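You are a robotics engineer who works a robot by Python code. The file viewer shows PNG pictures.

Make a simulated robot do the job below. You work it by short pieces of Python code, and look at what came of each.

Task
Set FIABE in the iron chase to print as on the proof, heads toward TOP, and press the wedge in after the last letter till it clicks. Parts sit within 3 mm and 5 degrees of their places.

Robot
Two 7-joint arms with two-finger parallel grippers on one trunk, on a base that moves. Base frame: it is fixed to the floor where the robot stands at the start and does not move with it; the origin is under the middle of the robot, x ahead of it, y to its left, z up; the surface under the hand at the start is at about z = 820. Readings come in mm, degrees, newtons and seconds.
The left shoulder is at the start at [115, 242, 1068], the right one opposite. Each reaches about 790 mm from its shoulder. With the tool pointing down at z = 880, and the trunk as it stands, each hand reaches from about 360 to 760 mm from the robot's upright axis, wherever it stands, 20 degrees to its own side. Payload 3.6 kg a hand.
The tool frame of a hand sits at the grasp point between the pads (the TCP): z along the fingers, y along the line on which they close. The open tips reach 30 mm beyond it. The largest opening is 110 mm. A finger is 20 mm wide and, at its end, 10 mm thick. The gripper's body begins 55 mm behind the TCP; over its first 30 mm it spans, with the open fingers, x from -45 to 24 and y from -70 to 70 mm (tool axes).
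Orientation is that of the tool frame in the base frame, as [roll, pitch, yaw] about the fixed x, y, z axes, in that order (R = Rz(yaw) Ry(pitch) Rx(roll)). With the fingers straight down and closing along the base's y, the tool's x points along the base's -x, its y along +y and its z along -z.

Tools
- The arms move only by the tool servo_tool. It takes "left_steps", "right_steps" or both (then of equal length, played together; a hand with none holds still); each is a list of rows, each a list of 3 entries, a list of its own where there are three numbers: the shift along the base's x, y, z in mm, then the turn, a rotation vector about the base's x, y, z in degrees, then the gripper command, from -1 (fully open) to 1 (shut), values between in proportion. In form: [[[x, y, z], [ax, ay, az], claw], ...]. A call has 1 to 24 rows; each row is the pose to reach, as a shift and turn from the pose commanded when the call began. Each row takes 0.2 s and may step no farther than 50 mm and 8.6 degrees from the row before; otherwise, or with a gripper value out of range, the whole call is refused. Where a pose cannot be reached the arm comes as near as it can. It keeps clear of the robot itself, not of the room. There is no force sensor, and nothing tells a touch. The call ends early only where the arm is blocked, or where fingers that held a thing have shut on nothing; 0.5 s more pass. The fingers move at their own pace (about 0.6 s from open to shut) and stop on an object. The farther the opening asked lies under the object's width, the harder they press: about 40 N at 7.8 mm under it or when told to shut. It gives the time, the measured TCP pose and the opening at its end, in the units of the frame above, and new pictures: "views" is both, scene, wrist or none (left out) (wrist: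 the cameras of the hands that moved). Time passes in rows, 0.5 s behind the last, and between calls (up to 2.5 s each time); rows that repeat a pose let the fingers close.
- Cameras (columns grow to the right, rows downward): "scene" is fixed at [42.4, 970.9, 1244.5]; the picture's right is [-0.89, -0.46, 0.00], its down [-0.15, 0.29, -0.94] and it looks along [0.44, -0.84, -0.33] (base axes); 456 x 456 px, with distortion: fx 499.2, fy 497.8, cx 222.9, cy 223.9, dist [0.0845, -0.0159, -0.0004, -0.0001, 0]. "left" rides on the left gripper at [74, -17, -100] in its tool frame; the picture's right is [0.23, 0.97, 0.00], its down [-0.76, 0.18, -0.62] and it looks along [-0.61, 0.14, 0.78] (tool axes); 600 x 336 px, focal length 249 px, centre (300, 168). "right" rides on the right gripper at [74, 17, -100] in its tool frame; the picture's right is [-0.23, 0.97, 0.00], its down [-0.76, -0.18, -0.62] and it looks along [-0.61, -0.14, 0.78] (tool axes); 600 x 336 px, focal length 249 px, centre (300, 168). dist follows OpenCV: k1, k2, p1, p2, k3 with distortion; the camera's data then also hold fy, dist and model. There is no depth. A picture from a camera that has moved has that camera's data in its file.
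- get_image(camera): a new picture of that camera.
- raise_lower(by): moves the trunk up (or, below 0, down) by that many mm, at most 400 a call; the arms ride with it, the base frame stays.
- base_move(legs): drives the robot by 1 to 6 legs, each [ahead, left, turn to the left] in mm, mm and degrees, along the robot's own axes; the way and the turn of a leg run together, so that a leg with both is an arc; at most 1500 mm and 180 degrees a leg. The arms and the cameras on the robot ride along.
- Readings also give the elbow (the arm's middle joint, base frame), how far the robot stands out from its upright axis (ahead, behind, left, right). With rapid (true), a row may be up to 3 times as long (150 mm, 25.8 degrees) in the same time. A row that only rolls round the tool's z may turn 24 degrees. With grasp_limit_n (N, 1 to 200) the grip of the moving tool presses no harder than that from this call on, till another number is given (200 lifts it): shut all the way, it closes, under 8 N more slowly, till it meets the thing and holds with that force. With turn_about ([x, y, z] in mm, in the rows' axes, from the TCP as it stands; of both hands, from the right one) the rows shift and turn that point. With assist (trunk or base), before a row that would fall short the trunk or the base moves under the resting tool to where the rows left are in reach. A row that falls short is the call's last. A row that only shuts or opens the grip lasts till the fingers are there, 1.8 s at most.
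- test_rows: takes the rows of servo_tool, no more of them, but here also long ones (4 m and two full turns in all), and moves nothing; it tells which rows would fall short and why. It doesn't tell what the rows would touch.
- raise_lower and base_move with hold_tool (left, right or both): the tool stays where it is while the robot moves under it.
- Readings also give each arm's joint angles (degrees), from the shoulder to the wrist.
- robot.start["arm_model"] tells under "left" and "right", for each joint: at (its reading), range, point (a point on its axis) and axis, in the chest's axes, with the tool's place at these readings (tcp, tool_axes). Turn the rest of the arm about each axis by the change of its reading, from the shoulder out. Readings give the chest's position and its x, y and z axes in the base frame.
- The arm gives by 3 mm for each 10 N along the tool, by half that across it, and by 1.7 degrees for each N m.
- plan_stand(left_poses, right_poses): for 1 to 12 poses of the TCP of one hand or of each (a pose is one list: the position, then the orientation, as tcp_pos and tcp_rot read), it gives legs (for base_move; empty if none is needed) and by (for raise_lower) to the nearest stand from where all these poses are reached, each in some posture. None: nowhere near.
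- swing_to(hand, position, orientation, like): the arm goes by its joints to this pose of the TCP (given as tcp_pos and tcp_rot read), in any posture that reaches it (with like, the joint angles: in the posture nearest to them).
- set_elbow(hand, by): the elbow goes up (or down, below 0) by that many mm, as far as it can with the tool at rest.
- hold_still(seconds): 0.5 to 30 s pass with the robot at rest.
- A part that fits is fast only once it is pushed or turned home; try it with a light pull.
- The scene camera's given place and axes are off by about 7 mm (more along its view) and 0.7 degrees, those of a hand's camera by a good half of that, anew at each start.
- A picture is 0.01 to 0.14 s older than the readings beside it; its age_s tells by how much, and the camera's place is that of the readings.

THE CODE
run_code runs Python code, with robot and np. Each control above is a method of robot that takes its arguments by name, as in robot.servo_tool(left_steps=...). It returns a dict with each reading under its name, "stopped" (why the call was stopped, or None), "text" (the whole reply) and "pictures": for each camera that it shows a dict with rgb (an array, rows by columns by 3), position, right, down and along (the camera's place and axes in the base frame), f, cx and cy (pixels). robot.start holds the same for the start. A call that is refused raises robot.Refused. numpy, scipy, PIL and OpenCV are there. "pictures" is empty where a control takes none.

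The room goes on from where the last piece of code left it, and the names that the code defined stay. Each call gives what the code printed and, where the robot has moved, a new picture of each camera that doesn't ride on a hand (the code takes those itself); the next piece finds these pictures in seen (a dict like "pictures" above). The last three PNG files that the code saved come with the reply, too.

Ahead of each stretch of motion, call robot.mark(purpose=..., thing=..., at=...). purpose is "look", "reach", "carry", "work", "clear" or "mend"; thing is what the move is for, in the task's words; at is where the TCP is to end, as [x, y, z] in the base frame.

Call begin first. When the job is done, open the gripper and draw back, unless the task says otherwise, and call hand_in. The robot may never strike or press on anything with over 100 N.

Request:
begin()

```text
The code runs in /workdir/runs/start0.
clock: 0.0
left_tcp_pos: [428.2, 137.2, 1077.9]
left_tcp_rot: [179.9, 0.1, -179.9]
left_gripper_width: 110.1
left_joint angles: [144.5, 36.9, -97.8, 111.9, 162.5, -114.6, 111.9]
left_elbow: [327.4, 405.1, 1233.0]
right_tcp_pos: [409.3, -217.5, 1083.5]
right_tcp_rot: [-180.0, -0.1, -180.0]
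right_gripper_width: 109.6
right_joint angles: [135.9, 51.8, -84.2, 118.2, -108.6, 134.8, -158.3]
right_elbow: [300.5, -469.1, 1179.1]
trunk travel left (down, up): [-187.0, 576.0]
robot x, y, heading: [-2.4, -0.0, 0.1]
stands out: [484.0, 270.0, 470.0, 533.0]
chest position: [96.8, -0.5, 1073.0]
chest axes: [[0.9635, 0.0, -0.2677], [0.0, 1.0, 0.0], [0.2677, 0.0, 0.9635]]
at 0 s; pictures: scene
```

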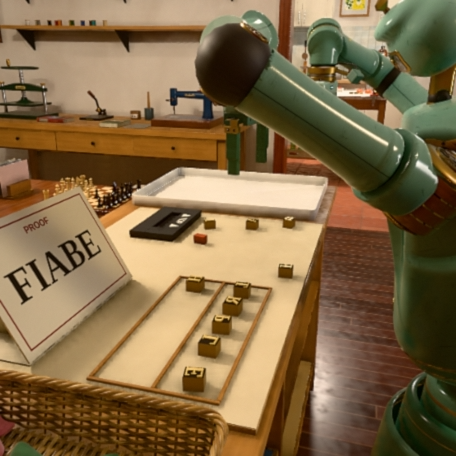

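```python
from PIL import Image
import cv2
print(robot.start.keys())
print(robot.start['text'])
print(robot.start['arm_model'])
def save(p,name,s=2):
    im=Image.fromarray(p['rgb']); im=im.resize((im.width*s,im.height*s),Image.LANCZOS); im.save(name)
P0={}
for c in ['scene','left','right']:
    r=robot.get_image(camera=c)
    p=r['pictures'][c]; P0[c]=p
    print({k:v for k,v in p.items() if k!='rgb'})
    save(p,c+'0.png',3 if c=='scene' else 2)
```

```text
dict_keys(['stopped', 'text', 'clock', 'left_tcp_pos', 'left_tcp_rot', 'left_gripper_width', 'left_joint angles', 'left_elbow', 'right_tcp_pos', 'right_tcp_rot', 'right_gripper_width', 'right_joint angles', 'right_elbow', 'trunk travel left (down, up)', 'robot x, y, heading', 'stands out', 'chest position', 'chest axes', 'pictures', 'arm_model'])
clock: 0.0
left_tcp_pos: [428.2, 137.2, 1077.9]
left_tcp_rot: [179.9, 0.1, -179.9]
left_gripper_width: 110.1
left_joint angles: [144.5, 36.9, -97.8, 111.9, 162.5, -114.6, 111.9]
left_elbow: [327.4, 405.1, 1233.0]
right_tcp_pos: [409.3, -217.5, 1083.5]
right_tcp_rot: [-180.0, -0.1, -180.0]
right_gripper_width: 109.6
right_joint angles: [135.9, 51.8, -84.2, 118.2, -108.6, 134.8, -158.3]
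right_elbow: [300.5, -469.1, 1179.1]
trunk travel left (down, up): [-187.0, 576.0]
robot x, y, heading: [-2.4, -0.0, 0.1]
stands out: [484.0, 270.0, 470.0, 533.0]
chest position: [96.8, -0.5, 1073.0]
chest axes: [[0.9635, 0.0, -0.2677], [0.0, 1.0, 0.0], [0.2677, 0.0, 0.9635]]
{'left': {'at': [144.47, 36.9, -97.8, 111.92, 162.51, -114.56, 111.9], 'range': [[-66.0, 170.0], [-23.0, 147.0], [-147.0, 147.0], [2.0, 144.0], [-164.0, 164.0], [-164.0, 164.0], [-172.0, 172.0]], 'point': [[19.3, 173.7, 0.1], [19.3, 241.8, 0.1], [62.7, 298.0, 61.1], [177.4, 406.0, 215.1], [217.9, 325.2, 249.4], [266.8, 137.4, 275.5], [281.5, 137.4, 222.5]], 'axis': [[0.0, -1.0, 0.0], [-0.8142, 0.0, 0.5806], [-0.4643, -0.6005, -0.6511], [0.7594, 0.1084, -0.6415], [-0.2495, 0.9592, -0.1332], [-0.9083, 0.3222, 0.2666], [-0.2678, 0.0, 0.9635]], 'slides': [False, False, False, False, False, False, False], 'tcp': [317.7, 137.4, 92.4], 'tool_axes': [[-0.9635, -0.0009, -0.2678], [-0.0008, 1.0, -0.0002], [0.2678, 0.0, -0.9635]]}, 'right': {'at': [135.86, 51.77, -84.17, 118.16, -108.6, 134.82, -158.27], 'range': [[-66.0, 170.0], [-23.0, 147.0], [-147.0, 147.0], [2.0, 144.0], [-164.0, 164.0], [-164.0, 164.0], [-172.0, 172.0]], 'point': [[19.3, -173.6, 0.1], [19.3, -241.7, 0.1], [59.6, -315.2, 41.7], [167.4, -468.8, 157.2], [204.5, -396.3, 209.4], [245.9, -217.4, 277.4], [260.6, -217.4, 224.4]], 'axis': [[0.0, -1.0, 0.0], [0.7181, 0.0, -0.6959], [0.4307, -0.7855, 0.4444], [-0.7699, -0.0629, 0.635], [0.2119, 0.9135, 0.3473], [-0.1753, 0.8041, -0.568], [0.2674, -0.0004, -0.9636]], 'slides': [False, False, False, False, False, False, False], 'tcp': [296.7, -217.5, 94.3], 'tool_axes': [[-0.9636, -0.0003, -0.2674], [-0.0002, 1.0, -0.0004], [0.2674, -0.0004, -0.9636]]}}
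{'position': array([  42.4,  970.9, 1244.5]), 'right': array([-0.8871, -0.4616,  0.    ]), 'down': array([-0.1512,  0.2906, -0.9448]), 'along': array([ 0.4361, -0.8382, -0.3275]), 'f': 499.2, 'cx': 222.9, 'cy': 223.9, 'fy': 497.8, 'dist': array([ 0.0845, -0.0159, -0.0004, -0.0001,  0.    ]), 'model': 'radial', 'age_s': 0.077}
{'position': array([ 354.8,  120.4, 1178. ]), 'right': array([-2.282e-01,  9.736e-01, -3.000e-04]), 'down': array([0.7616, 0.1786, 0.623 ]), 'along': array([ 0.6067,  0.1419, -0.7822]), 'f': 248.9, 'cx': 300.0, 'cy': 168.0, 'age_s': 0.025}
{'position': array([ 336.2, -201.2, 1184.3]), 'right': array([ 0.2281,  0.9736, -0.0011]), 'down': array([ 0.762 , -0.1779,  0.6227]), 'along': array([ 0.6061, -0.143 , -0.7825]), 'f': 248.9, 'cx': 300.0, 'cy': 168.0, 'age_s': 0.018}
at 0 s; pictures: scene0.png, left0.png, right0.png
```

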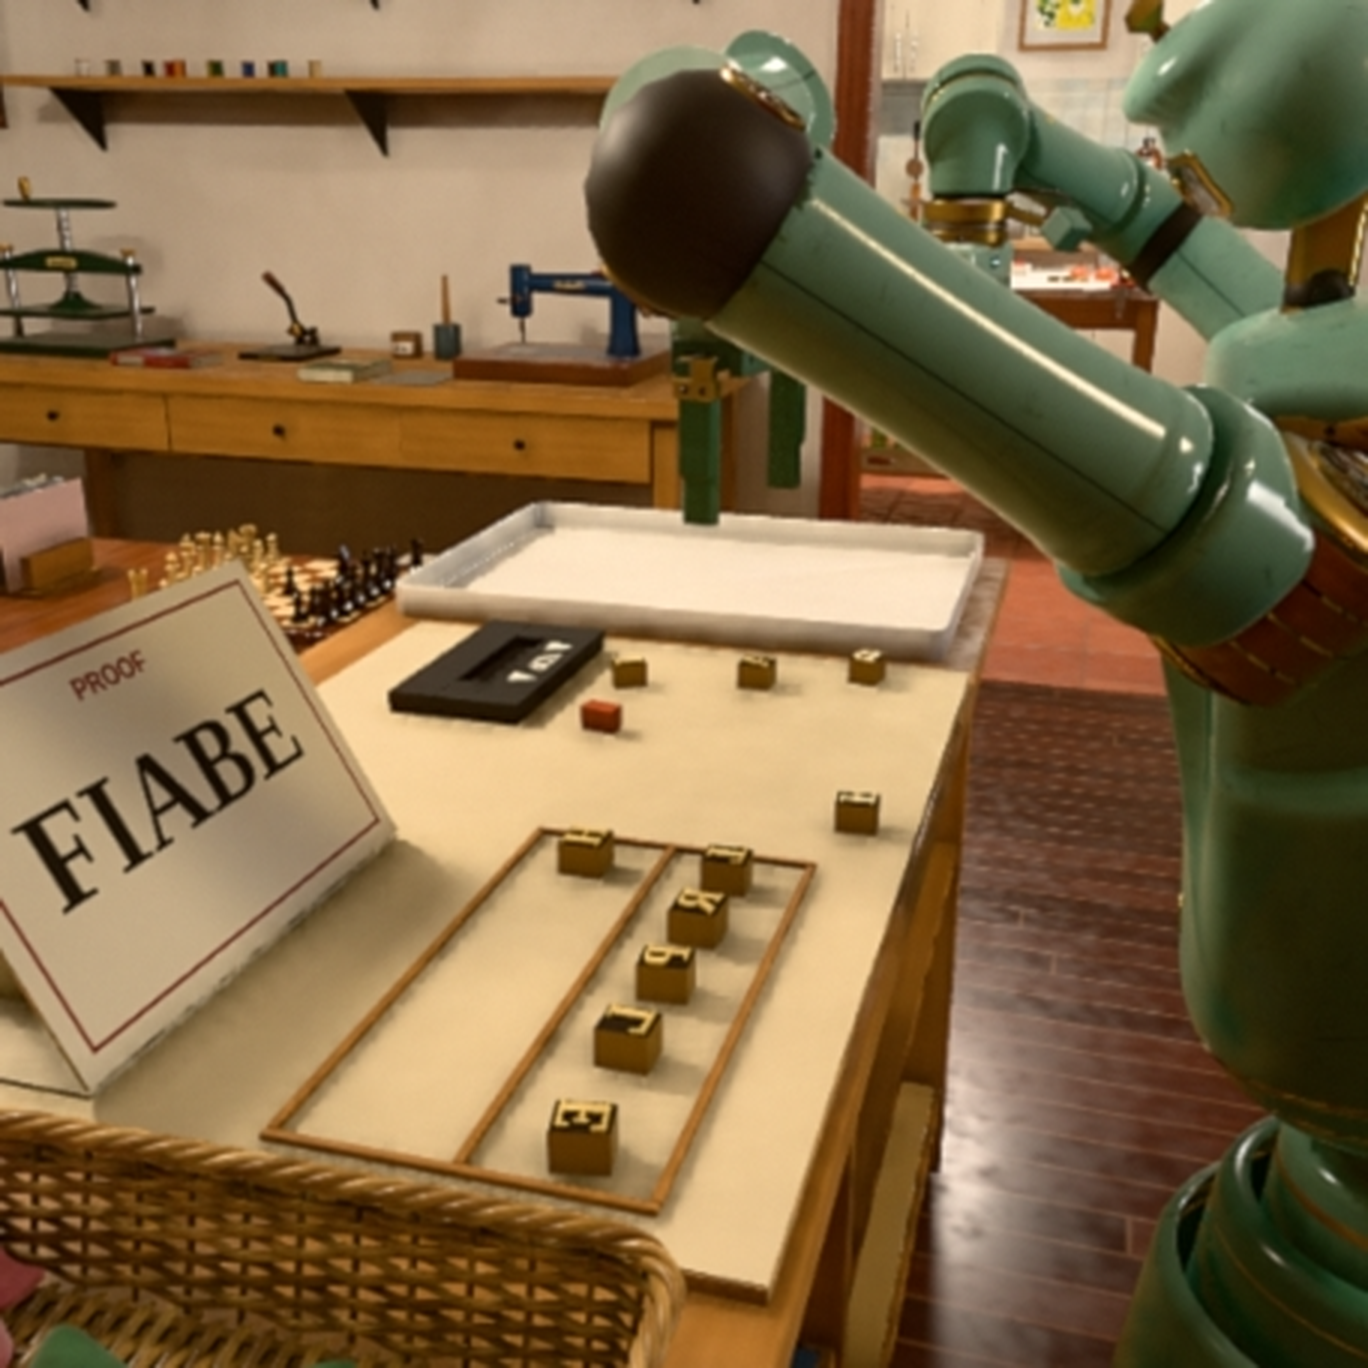

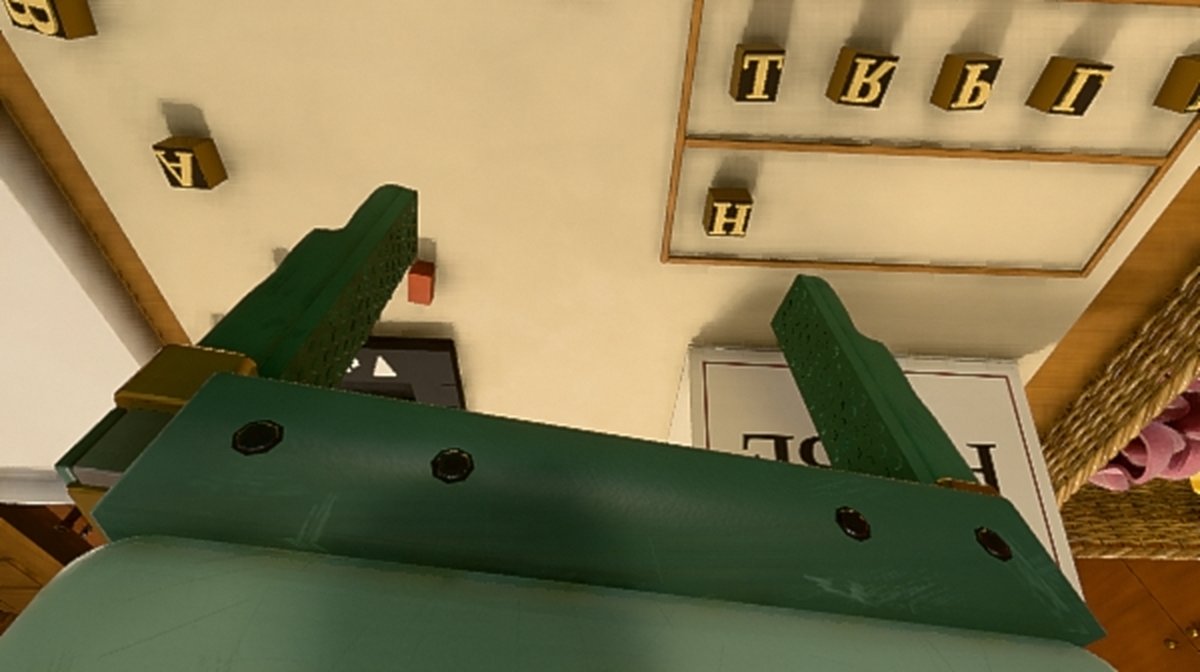

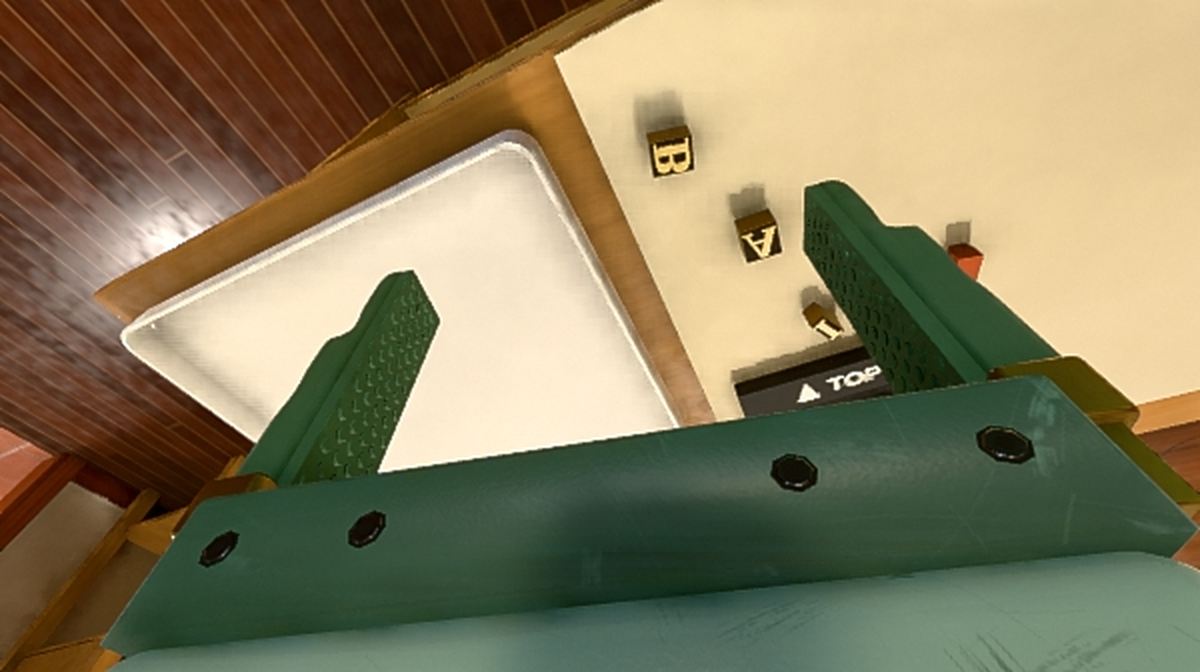

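```python
from PIL import ImageDraw
def proj(p,X):
    X=np.asarray(X,float); d=X-p['position']
    z=d@p['along']; x=d@p['right']/z; y=d@p['down']/z
    if 'dist' in p:
        k1,k2,p1,p2,k3=p['dist']; r2=x*x+y*y; f=1+k1*r2+k2*r2*r2+k3*r2**3
        x,y=x*f+2*p1*x*y+p2*(r2+2*x*x), y*f+p1*(r2+2*y*y)+2*p2*x*y
    return np.stack([p['cx']+p['f']*x,p['cy']+p.get('fy',p['f'])*y],-1)
def ray(p,u,v):
    x=(u-p['cx'])/p['f']; y=(v-p['cy'])/p.get('fy',p['f'])
    if 'dist' in p:
        q=cv2.undistortPoints(np.array([[[x,y]]],float),np.eye(3),np.array(p['dist'],float))[0,0]; x,y=q
    d=p['along']+x*p['right']+y*p['down']; return d/np.linalg.norm(d)
def onz(p,u,v,z):
    d=ray(p,u,v); t=(z-p['position'][2])/d[2]; return p['position']+t*d
def tri(obs):
    A=np.zeros((3,3));b=np.zeros(3)
    for p,u,v in obs:
        d=ray(p,u,v);M=np.eye(3)-np.outer(d,d);A+=M;b+=M@p['position']
    X=np.linalg.solve(A,b)
    return X,[np.linalg.norm(np.cross(X-p['position'],ray(p,u,v))) for p,u,v in obs]
def top(p,z,x0,x1,y0,y1,s=2,grid=50,name=None):
    # up = +x, left = +y
    xs=np.arange(x1,x0,-1/s); ys=np.arange(y1,y0,-1/s)
    Xg,Yg=np.meshgrid(xs,ys,indexing='ij')
    W=np.stack([Xg,Yg,np.full_like(Xg,z)],-1)
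    uv=proj(p,W).astype(np.float32)
    im=cv2.remap(p['rgb'],uv[...,0],uv[...,1],cv2.INTER_CUBIC)
    im=Image.fromarray(im)
    if grid:
        d=ImageDraw.Draw(im,'RGBA')
        for x in np.arange(np.ceil(x0/grid)*grid,x1,grid):
            r=(x1-x)*s; d.line([(0,r),(im.width,r)],fill=(0,120,255,70)); d.text((2,r),str(int(x)),fill=(0,0,255,255))
        for y in np.arange(np.ceil(y0/grid)*grid,y1,grid):
            c=(y1-y)*s; d.line([(c,0),(c,im.height)],fill=(0,120,255,70)); d.text((c+2,2),str(int(y)),fill=(0,0,255,255))
    if name: im.save(name)
    return im
top(P0['scene'],820,200,850,-350,550,1.5,name='a.png')
top(P0['left'],820,200,850,-350,550,1.5,name='b.png')
top(P0['right'],820,200,850,-350,550,1.5,name='c.png')
```

```text
at 0 s; pictures: a.png, b.png, c.png
```

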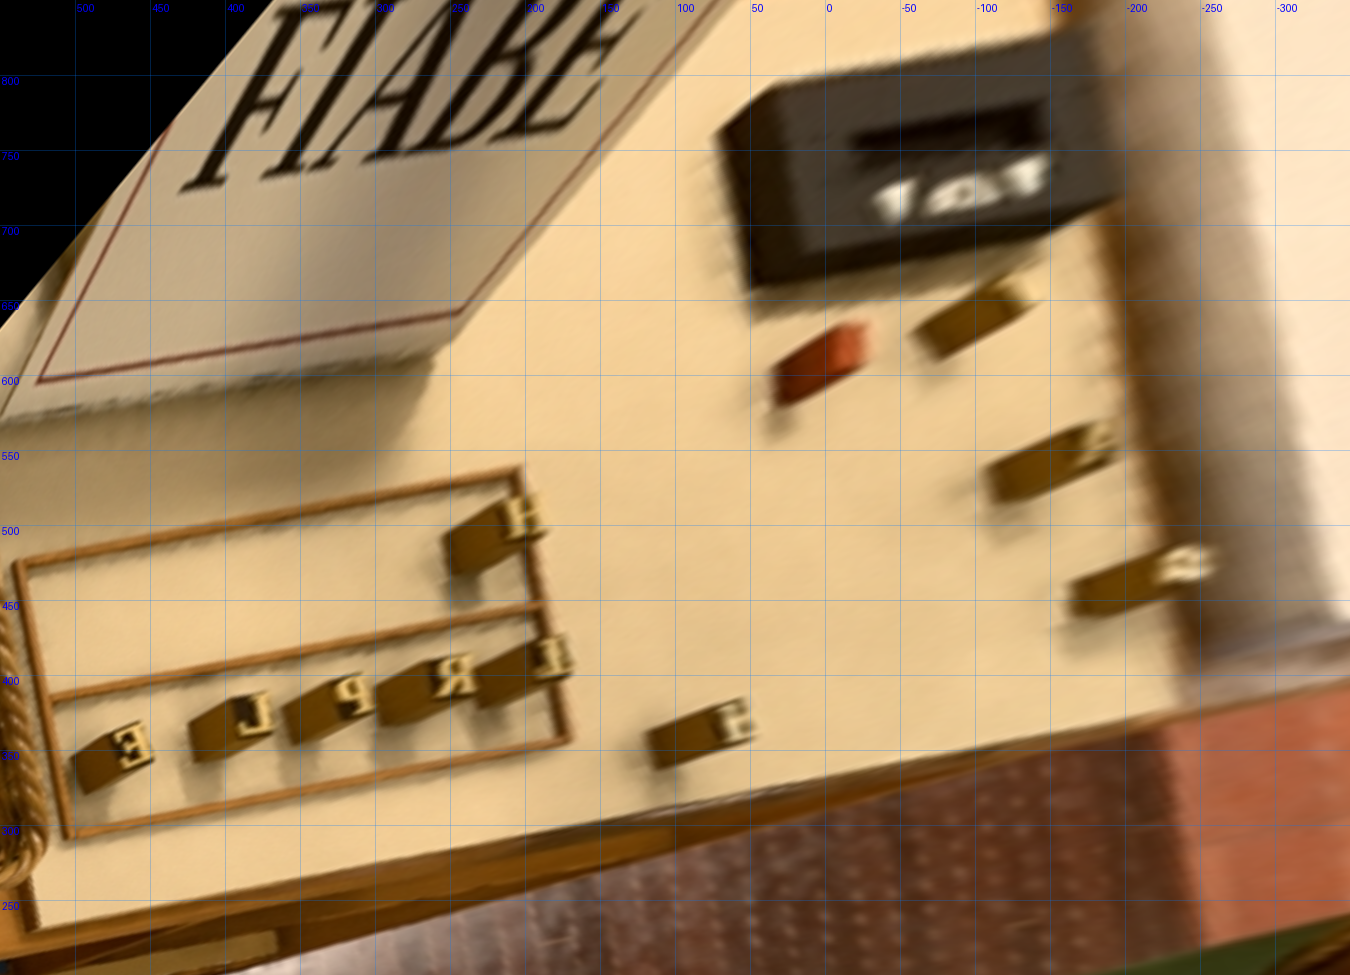

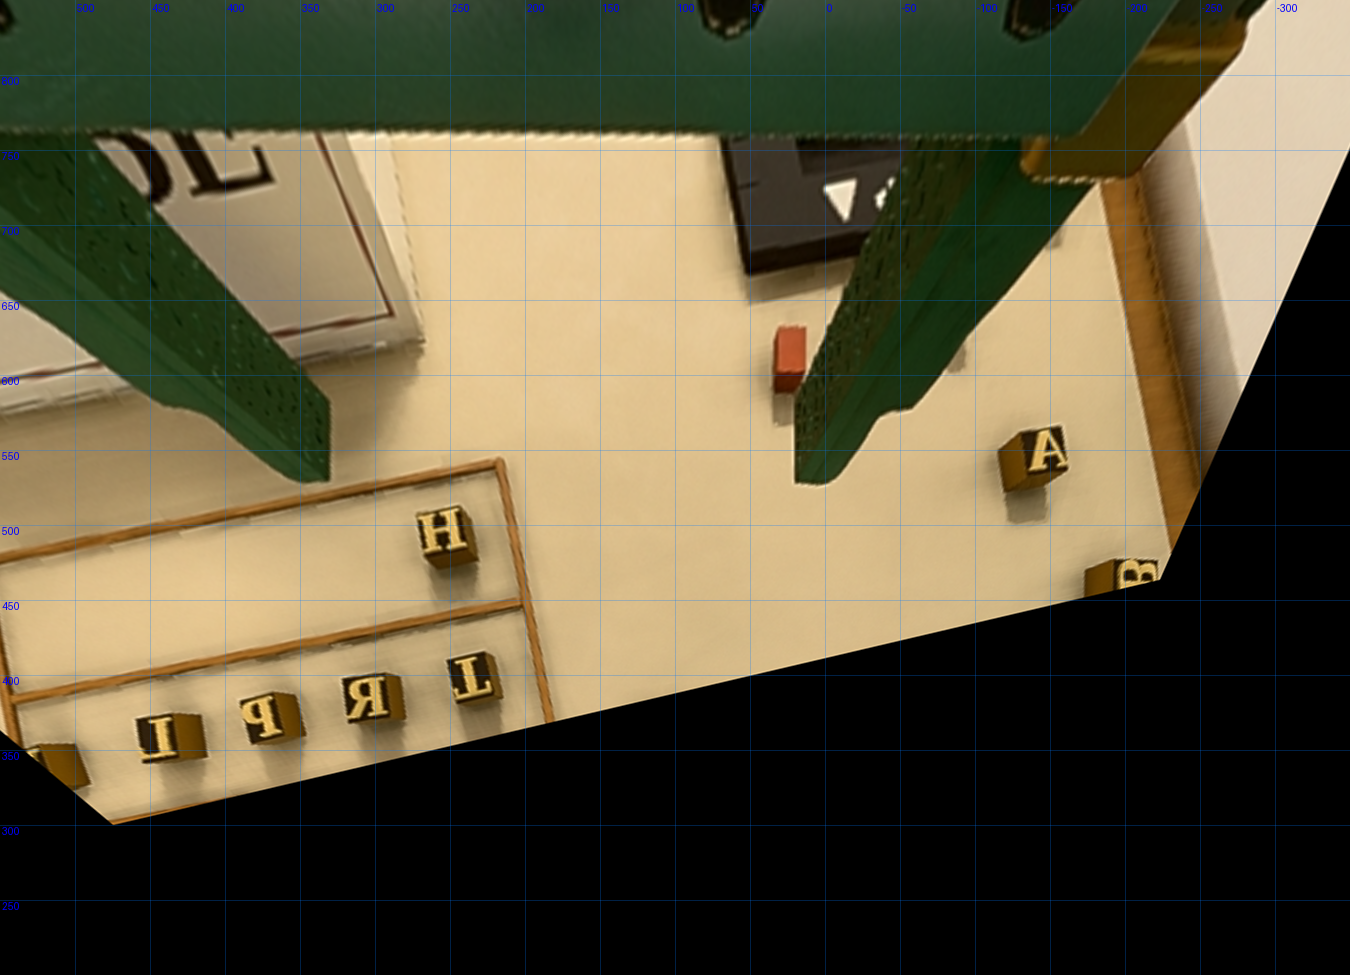

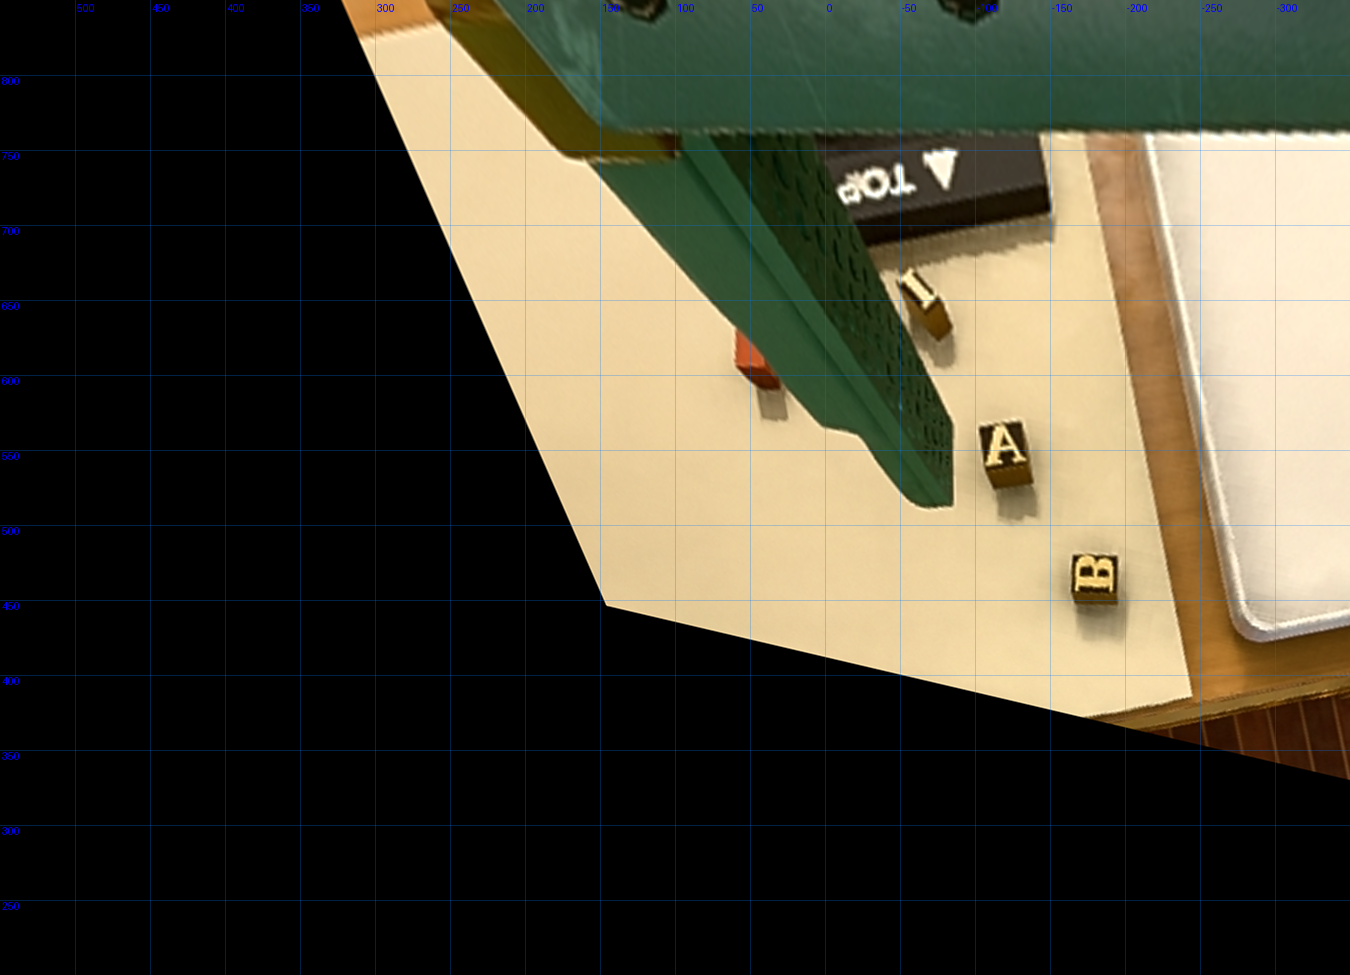

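```python
def crop(p,u0,v0,u1,v1,s=8,name=None,grid=10):
    im=Image.fromarray(p['rgb'][v0:v1,u0:u1]).resize(((u1-u0)*s,(v1-v0)*s),Image.BICUBIC)
    if grid:
        d=ImageDraw.Draw(im,'RGBA')
        for u in range(-(-u0//grid)*grid,u1,grid):
            c=(u-u0+0.5)*s; d.line([(c,0),(c,6)],fill=(0,120,255,255)); d.text((c+2,6),str(u),fill=(0,60,255,255))
        for v in range(-(-v0//grid)*grid,v1,grid):
            c=(v-v0+0.5)*s; d.line([(0,c),(6,c)],fill=(0,120,255,255)); d.text((8,c-4),str(v),fill=(0,60,255,255))
    if name: im.save(name)
    return im
crop(P0['scene'],120,195,305,290,7,'a.png')
crop(P0['scene'],165,255,305,400,8,'b.png')
crop(P0['right'],305,45,505,215,6,'c.png')
```

```text
at 0 s; pictures: a.png, b.png, c.png
```

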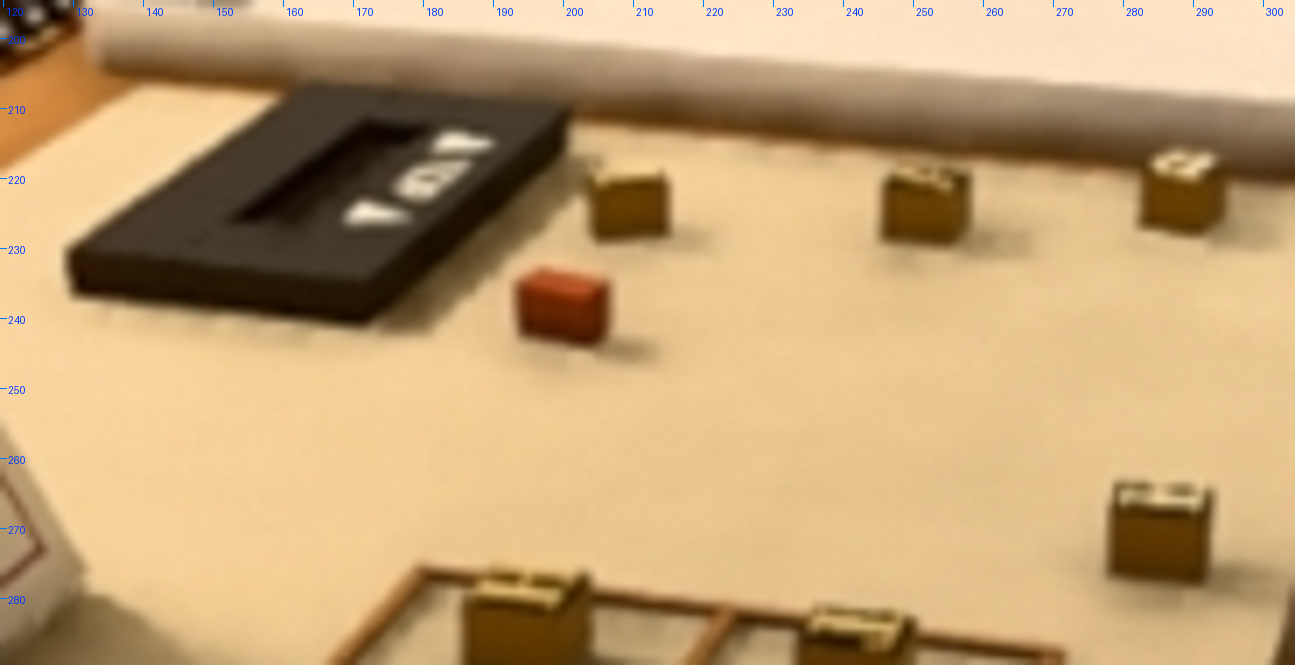

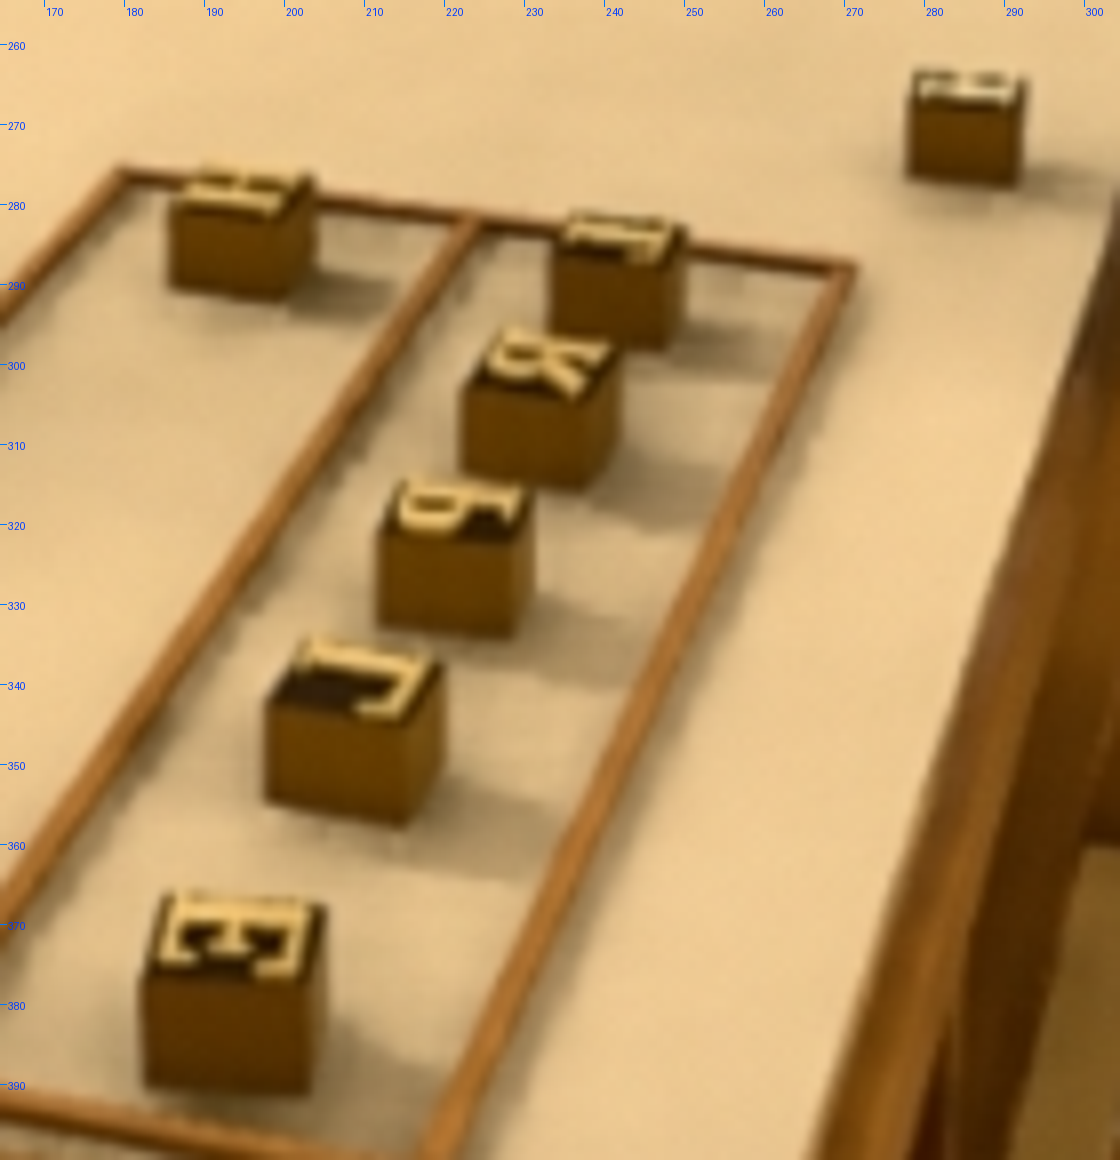

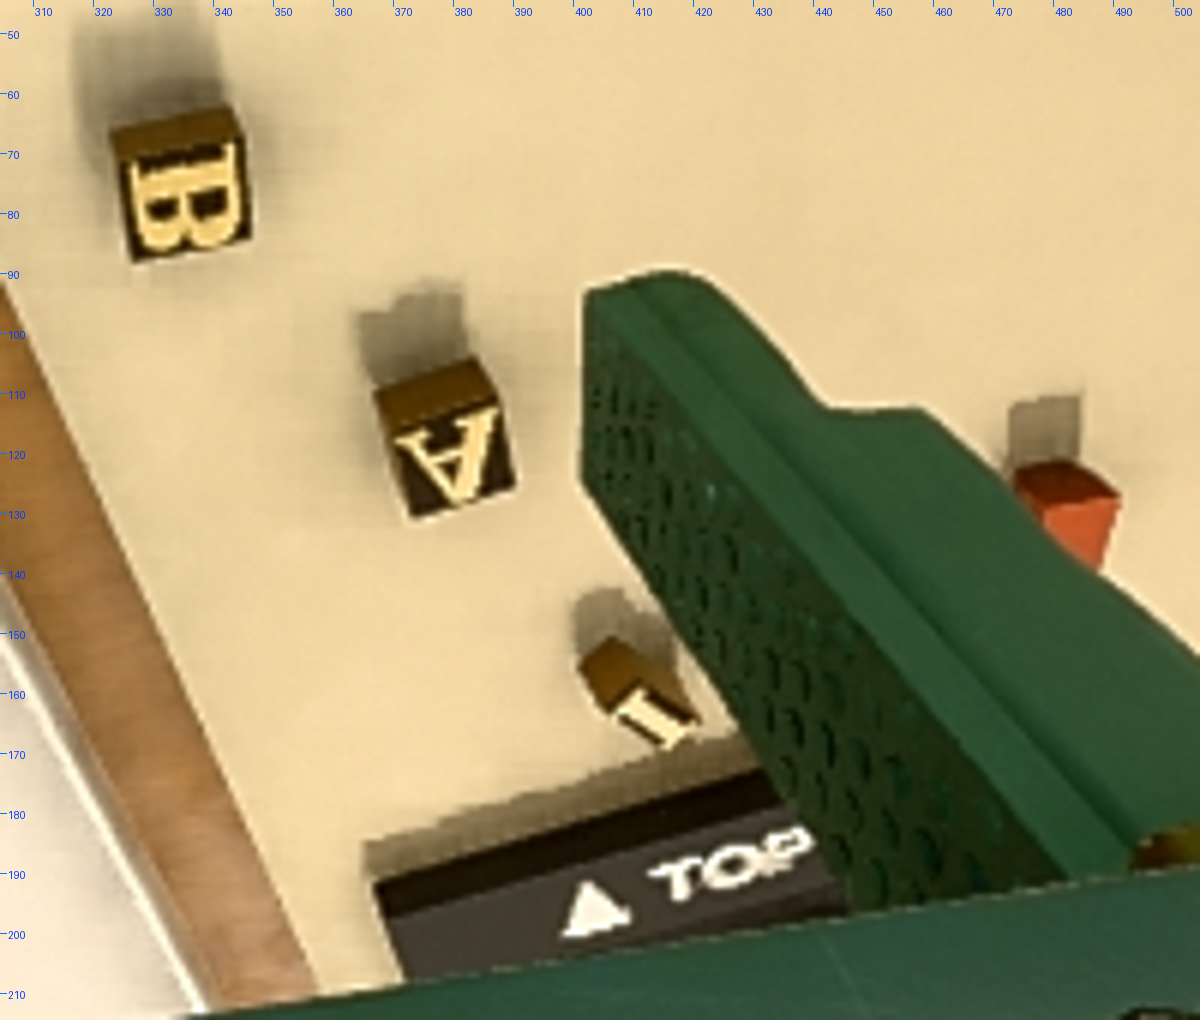

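```python
import inspect
print([m for m in dir(robot) if not m.startswith('_')])
def ps(**k):
    try:
        r=robot.plan_stand(**k); print(r['text'] if isinstance(r,dict) else r)
    except Exception as e: print('ERR',e)
ps(left_poses=[[735,5,872,180,0,101.5]])
ps(left_poses=[[735,5,872,180,0,101.5],[752,-80,872,180,0,101.5],[752,-80,930,180,0,101.5]])
ps(right_poses=[[735,5,872,180,0,101.5],[752,-80,872,180,0,101.5],[752,-80,930,180,0,101.5]])
ps(left_poses=[[735,5,872,180,0,101.5],[752,-80,872,180,0,101.5],[355,105,868,180,0,110],[335,490,868,180,0,115]],right_poses=[[740,-15,872,180,0,101.5],[745,-40,872,180,0,-78.5],[460,-180,868,180,0,180],[537,-125,868,180,0,98]])
crop(P0['scene'],220,180,456,456,4,'a.png')
crop(P0['left'],0,0,300,220,4,'b.png')
crop(P0['right'],0,0,350,220,4,'c.png')
```

```text
['Refused', 'start']
legs: [[75.0, 0.0, 0.0], [0.0, 0.0, -30.0]]
by: 0.0
legs: [[75.0, -75.0, 0.0], [0.0, 0.0, -30.0]]
by: 0.0
legs: [[75.0, 0.0, 0.0], [0.0, 0.0, 30.0]]
by: 0.0
legs: None
by: None
at 0 s; pictures: scene, a.png, b.png, c.png
```

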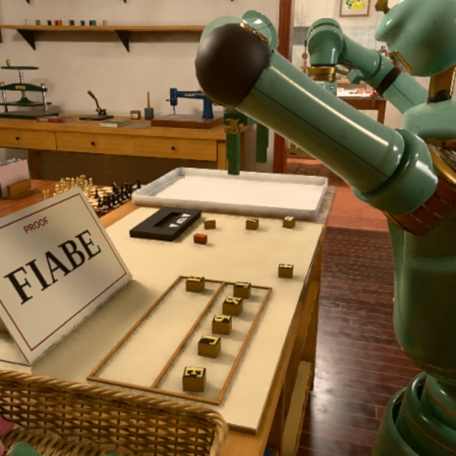

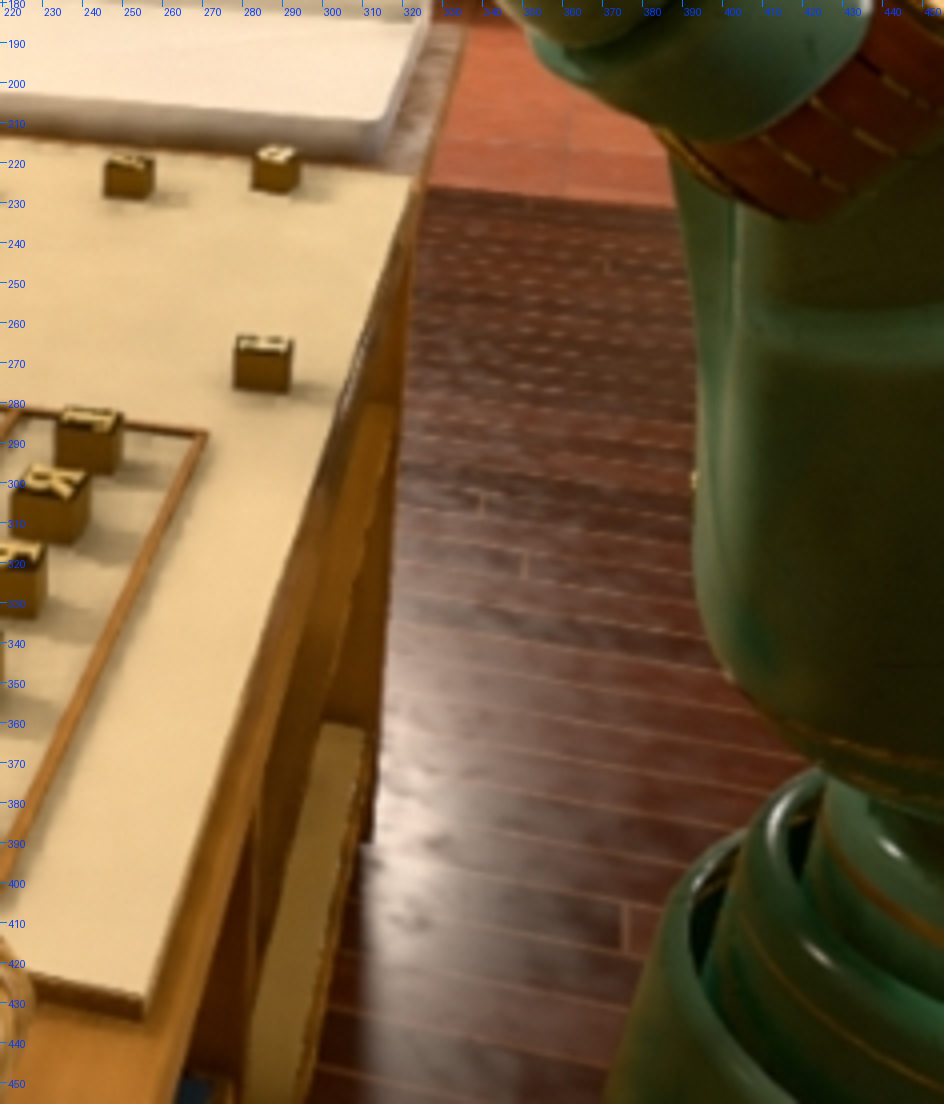

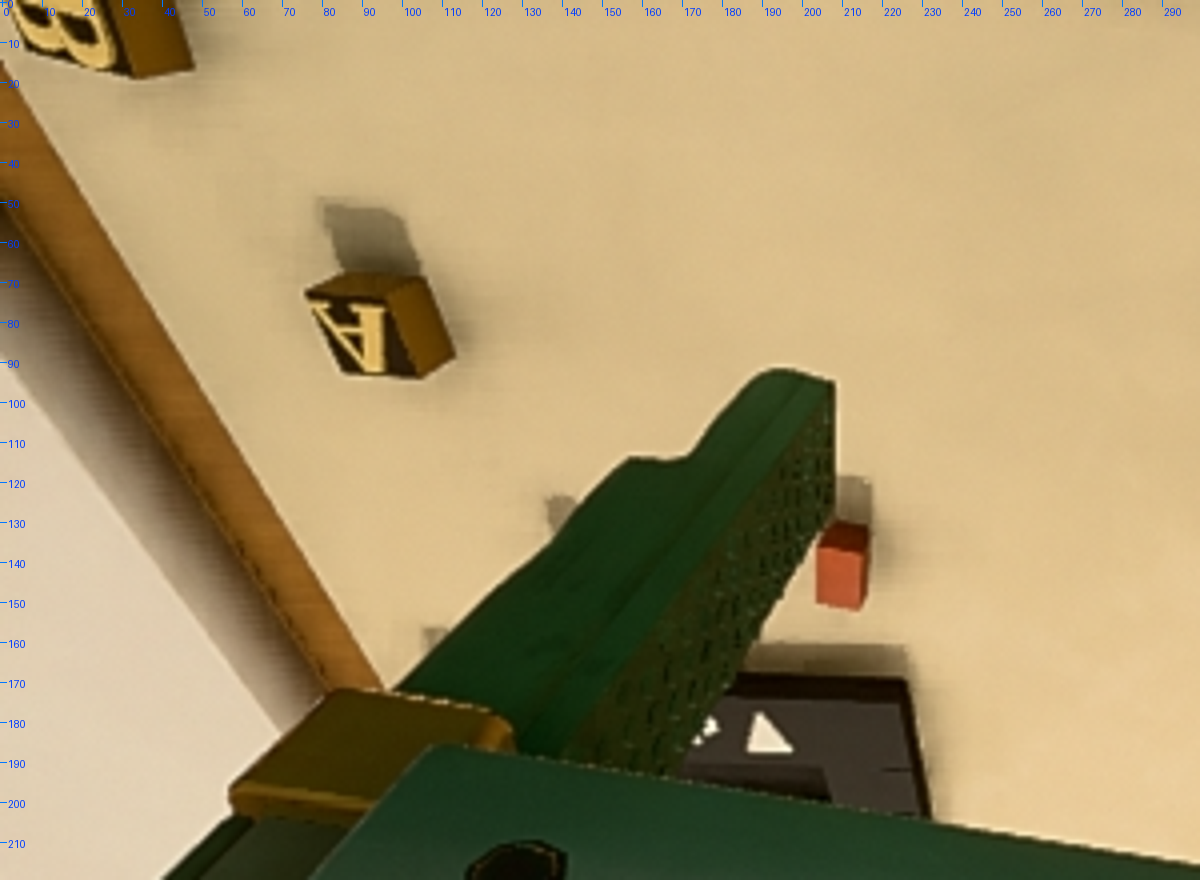

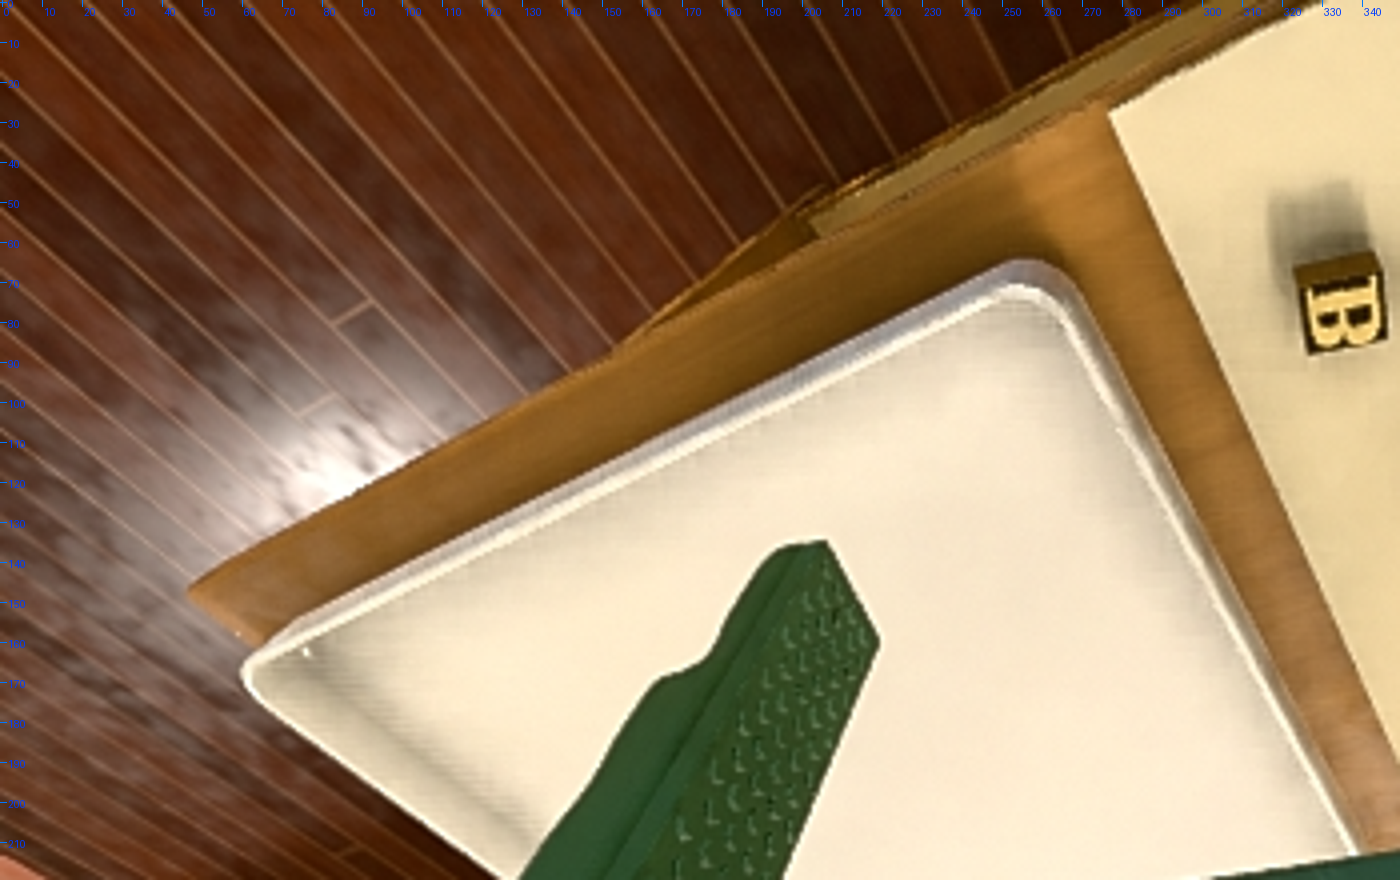

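```python
from scipy.spatial.transform import Rotation as Rot
from scipy.optimize import least_squares
AM=robot.start['arm_model']
def fk(side,q):
    m=AM[side]; R=np.eye(3); t=np.zeros(3); pts=[]
    for i in range(7):
        a=np.array(m['axis'][i]); a=a/np.linalg.norm(a); p=np.array(m['point'][i])
        pts.append(R@p+t)
        Ri=Rot.from_rotvec(a*np.radians(q[i]-m['at'][i])).as_matrix()
        t=R@(p-Ri@p)+t; R=R@Ri
    return R@np.array(m['tcp'])+t, R@np.array(m['tool_axes']).T, pts
CH0=np.array(robot.start['chest position']); CA0=np.array(robot.start['chest axes']).T
B0=np.array([-2.4,0,0])
def Rz(a): return Rot.from_euler('z',a,degrees=True).as_matrix()
def Rdown(yaw): return Rot.from_euler('xyz',[180,0,yaw],degrees=True).as_matrix()
def chest(bx,by,h,dz=0):
    return Rz(h)@(CH0-B0)+B0+np.array([bx,by,dz]), Rz(h)@CA0
def ik_fixed(side,st,pos,R,j,val,q0):
    c,A=chest(*st); pc=A.T@(np.array(pos)-c); Rc=A.T@R
    def f(q):
        p,Rr,_=fk(side,q)
        return np.r_[p-pc,200*Rot.from_matrix(Rr@Rc.T).as_rotvec(),(q[j]-val)*3]
    s=least_squares(f,q0,method='lm'); return s.x,np.abs(s.fun).max(), A@fk(side,s.x)[2][3]+c
np.set_printoptions(precision=1,suppress=True,linewidth=200)
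q0=np.array(AM['left']['at'])
for nm,st,pos,yaw in [('F',(0,0,0),(355,105,870),110),('F',(0,0,-15),(355,105,870),110),('ch0',(0,0,-45),(735,5,872),101.5),('ch1',(0,0,-45),(757,-105,872),101.5),('B',(0,0,-45),(460,-180,870),180),('A',(0,0,-45),(537,-125,870),98),('E',(0,0,-45),(335,490,870),115),('E',(0,0,0),(335,490,870),115)]:
    print(nm,st)
    q=q0.copy()
    for v in [140,150,160,170,180,200,220]:
        q,e,el=ik_fixed('left',st,pos,Rdown(yaw),4,v,q); print('   ',q,round(e,1),el)
```

```text
F (0, 0, 0)
    [  80.    30.1  -67.2  136.9  140.  -146.5   89.6] 0.0 [376.2 374.4 956.3]
    [  75.    28.   -62.3  136.9  150.  -160.4  100.6] 0.0 [370.1 365.  933.6]
    [  72.8   26.9  -60.2  136.9  160.  -171.9  111. ] 0.0 [366.9 360.  923.6]
    [  72.3   26.7  -59.8  136.9  170.  -182.1  121.1] 0.0 [366.3 359.  921.6]
    [  73.3   27.2  -60.7  136.9  180.  -191.8  130.9] 0.0 [367.7 361.2 925.9]
    [  79.1   29.7  -66.3  136.9  200.  -211.3  149.8] 0.0 [375.2 372.8 952. ]
    [  91.4   33.1  -78.2  136.9  220.  -233.5  167.3] 0.0 [ 385.5  387.8 1006.3]
F (0, 0, -15)
    [  73.2   50.8  -58.6  151.4  140.  -141.6   94.4] 0.0 [417.1 371.4 965.2]
    [  66.4   47.7  -51.4  151.4  150.  -155.1  104.8] 0.0 [410.9 362.  939. ]
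    [  63.1   45.7  -47.8  151.4  160.  -166.6  115. ] 0.0 [406.9 355.7 925. ]
    [  61.8   44.9  -46.5  151.4  170.  -177.1  125.1] 0.0 [405.2 353.1 919.6]
    [  62.1   45.1  -46.8  151.4  180.  -187.   135.1] 0.0 [405.6 353.7 920.9]
    [  67.5   48.2  -52.5  151.4  200.  -207.4  154.7] 0.0 [412.  363.7 943.3]
    [  83.4   53.8  -69.3  151.4  220.  -231.6  173.8] 0.0 [423.1 379.8 999.9]
ch0 (0, 0, -45)
    [ 152.8   59.7 -163.6   82.3  140.   -77.1  -10.2] 0.0 [ 532.5  181.6 1169.8]
    [ 155.4   51.  -176.7   82.3  150.   -67.5  -19.7] 0.0 [ 527.9  152.4 1200.5]
    [ 155.3   44.  -185.1   82.3  160.   -61.3  -28.4] 0.0 [ 523.4  124.8 1219.1]
    [ 154.2   38.2 -191.5   82.3  170.   -57.4  -36.6] 0.0 [ 519.2   99.2 1230.4]
    [ 152.6   33.2 -197.    82.3  180.   -55.1  -44.3] 0.0 [ 515.2   75.4 1236.8]
    [ 148.6   24.5 -206.5   82.3  200.   -54.2  -58.3] 0.0 [ 507.7   31.1 1239.4]
    [ 143.6   16.8 -215.8   82.3  220.   -57.3  -70.1] 0.0 [ 500.4  -11.1 1230.9]
ch1 (0, 0, -45)
    [  71.9   35.2  -12.3   63.6  140.  -196.8   66.4] 0.0 [538.6  47.6 948.8]
    [  72.7   37.6  -16.8   63.6  150.  -202.2   73.7] 0.0 [542.   56.3 954.6]
    [  73.8   40.   -21.9   63.6  160.  -207.5   80.7] 0.0 [545.5  65.3 961.7]
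    [  75.3   42.6  -27.7   63.6  170.  -212.9   87.4] 0.0 [549.   74.2 970.3]
    [  77.5   45.1  -34.3   63.6  180.  -218.4   93.8] 0.0 [552.4  82.8 980.5]
    [  84.1   50.   -50.4   63.6  200.  -229.8  105.4] 0.0 [ 558.5   98.  1005.8]
    [  94.5   53.6  -71.3   63.6  220.  -242.   115.1] 0.0 [ 562.7  108.2 1037.8]
B (0, 0, -45)
    [  71.6   42.7  -51.   122.8  140.  -152.6  177.6] 0.0 [540.2  74.  946.8]
    [  67.7   40.1  -45.9  122.8  150.  -166.3  188.9] 0.0 [532.   68.1 929.6]
    [  66.5   39.1  -44.3  122.8  160.  -177.4  199.3] 0.0 [529.   65.9 923.9]
    [  66.8   39.4  -44.7  122.8  170.  -187.2  209.2] 0.0 [529.8  66.5 925.3]
    [  68.3   40.5  -46.6  122.8  180.  -196.4  218.7] 0.0 [533.3  69.  932.1]
    [  75.    44.5  -55.1  122.8  200.  -214.9  236.6] 0.0 [545.8  77.9 960.7]
    [  88.9   49.2  -72.   122.8  220.  -235.3  252.6] 0.0 [ 559.9   87.4 1012.3]
A (0, 0, -45)
    [  61.6   52.7  -36.2  118.9  140.  -154.5   79.2] 0.0 [534.5 140.3 944.2]
    [  58.4   49.7  -31.4  118.9  150.  -168.1   90.5] 0.0 [528.6 132.9 928.8]
    [  57.6   48.8  -30.1  118.9  160.  -179.   100.9] 0.0 [526.7 130.5 924.4]
    [  58.1   49.3  -30.8  118.9  170.  -188.6  110.7] 0.0 [527.7 131.8 926.7]
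    [  59.5   50.8  -33.   118.9  180.  -197.7  120.1] 0.0 [530.7 135.6 934.1]
    [  66.2   55.9  -42.7  118.9  200.  -215.9  137.7] 0.0 [540.6 147.8 963.2]
    [  82.5   62.2  -63.8  118.9  220.  -235.8  153.3] 0.0 [ 551.4  160.4 1013.9]
E (0, 0, -45)
    [ 409.2   80.2 -402.4  277.1  140.   240.1 -145.4] 0.0 [ 507.7  261.3 1019.8]
    [ 395.1   76.6 -394.1  277.1  150.   232.4 -139.8] 0.0 [500.5 262.2 993.1]
    [ 386.6   73.1 -391.   277.1  160.   224.9 -133.5] 0.0 [491.2 263.7 969.8]
    [ 380.6   69.9 -389.9  277.1  170.   217.7 -126.6] 0.0 [480.7 265.5 950. ]
    [ 376.2   67.1 -389.8  277.1  180.   210.7 -119.3] 0.0 [469.9 267.4 933.4]
    [ 370.1   62.7 -390.5  277.1  200.   196.4 -103.3] 0.0 [450.  271.1 909.8]
    [ 367.6   60.7 -391.2  277.1  220.   179.5  -85. ] 0.0 [440.1 272.9 900.1]
E (0, 0, 0)
    [ 166.1  117.7 -133.6  124.4  140.  -151.8   12.4] 0.0 [ 70.7 527.3 948. ]
    [ 171.9  120.6 -136.2  124.4  150.  -165.5   23.7] 0.0 [ 78.2 520.1 930. ]
    [ 173.8  121.6 -137.   124.4  160.  -176.7   34.1] 0.0 [ 81.1 517.4 923.8]
    [ 173.5  121.4 -136.9  124.4  170.  -186.6   44.1] 0.0 [ 80.6 517.9 924.8]
    [ 171.5  120.4 -136.1  124.4  180.  -195.9   53.6] 0.0 [ 77.6 520.7 931.3]
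    [ 161.9  116.  -131.4  124.4  200.  -214.5   71.6] 0.0 [ 66.7 531.3 959.7]
    [ 139.2  109.9 -117.   124.4  220.  -235.1   87.8] 0.0 [  54.7  543.5 1011.6]
at 0 s; pictures: none, as the robot has not moved
```

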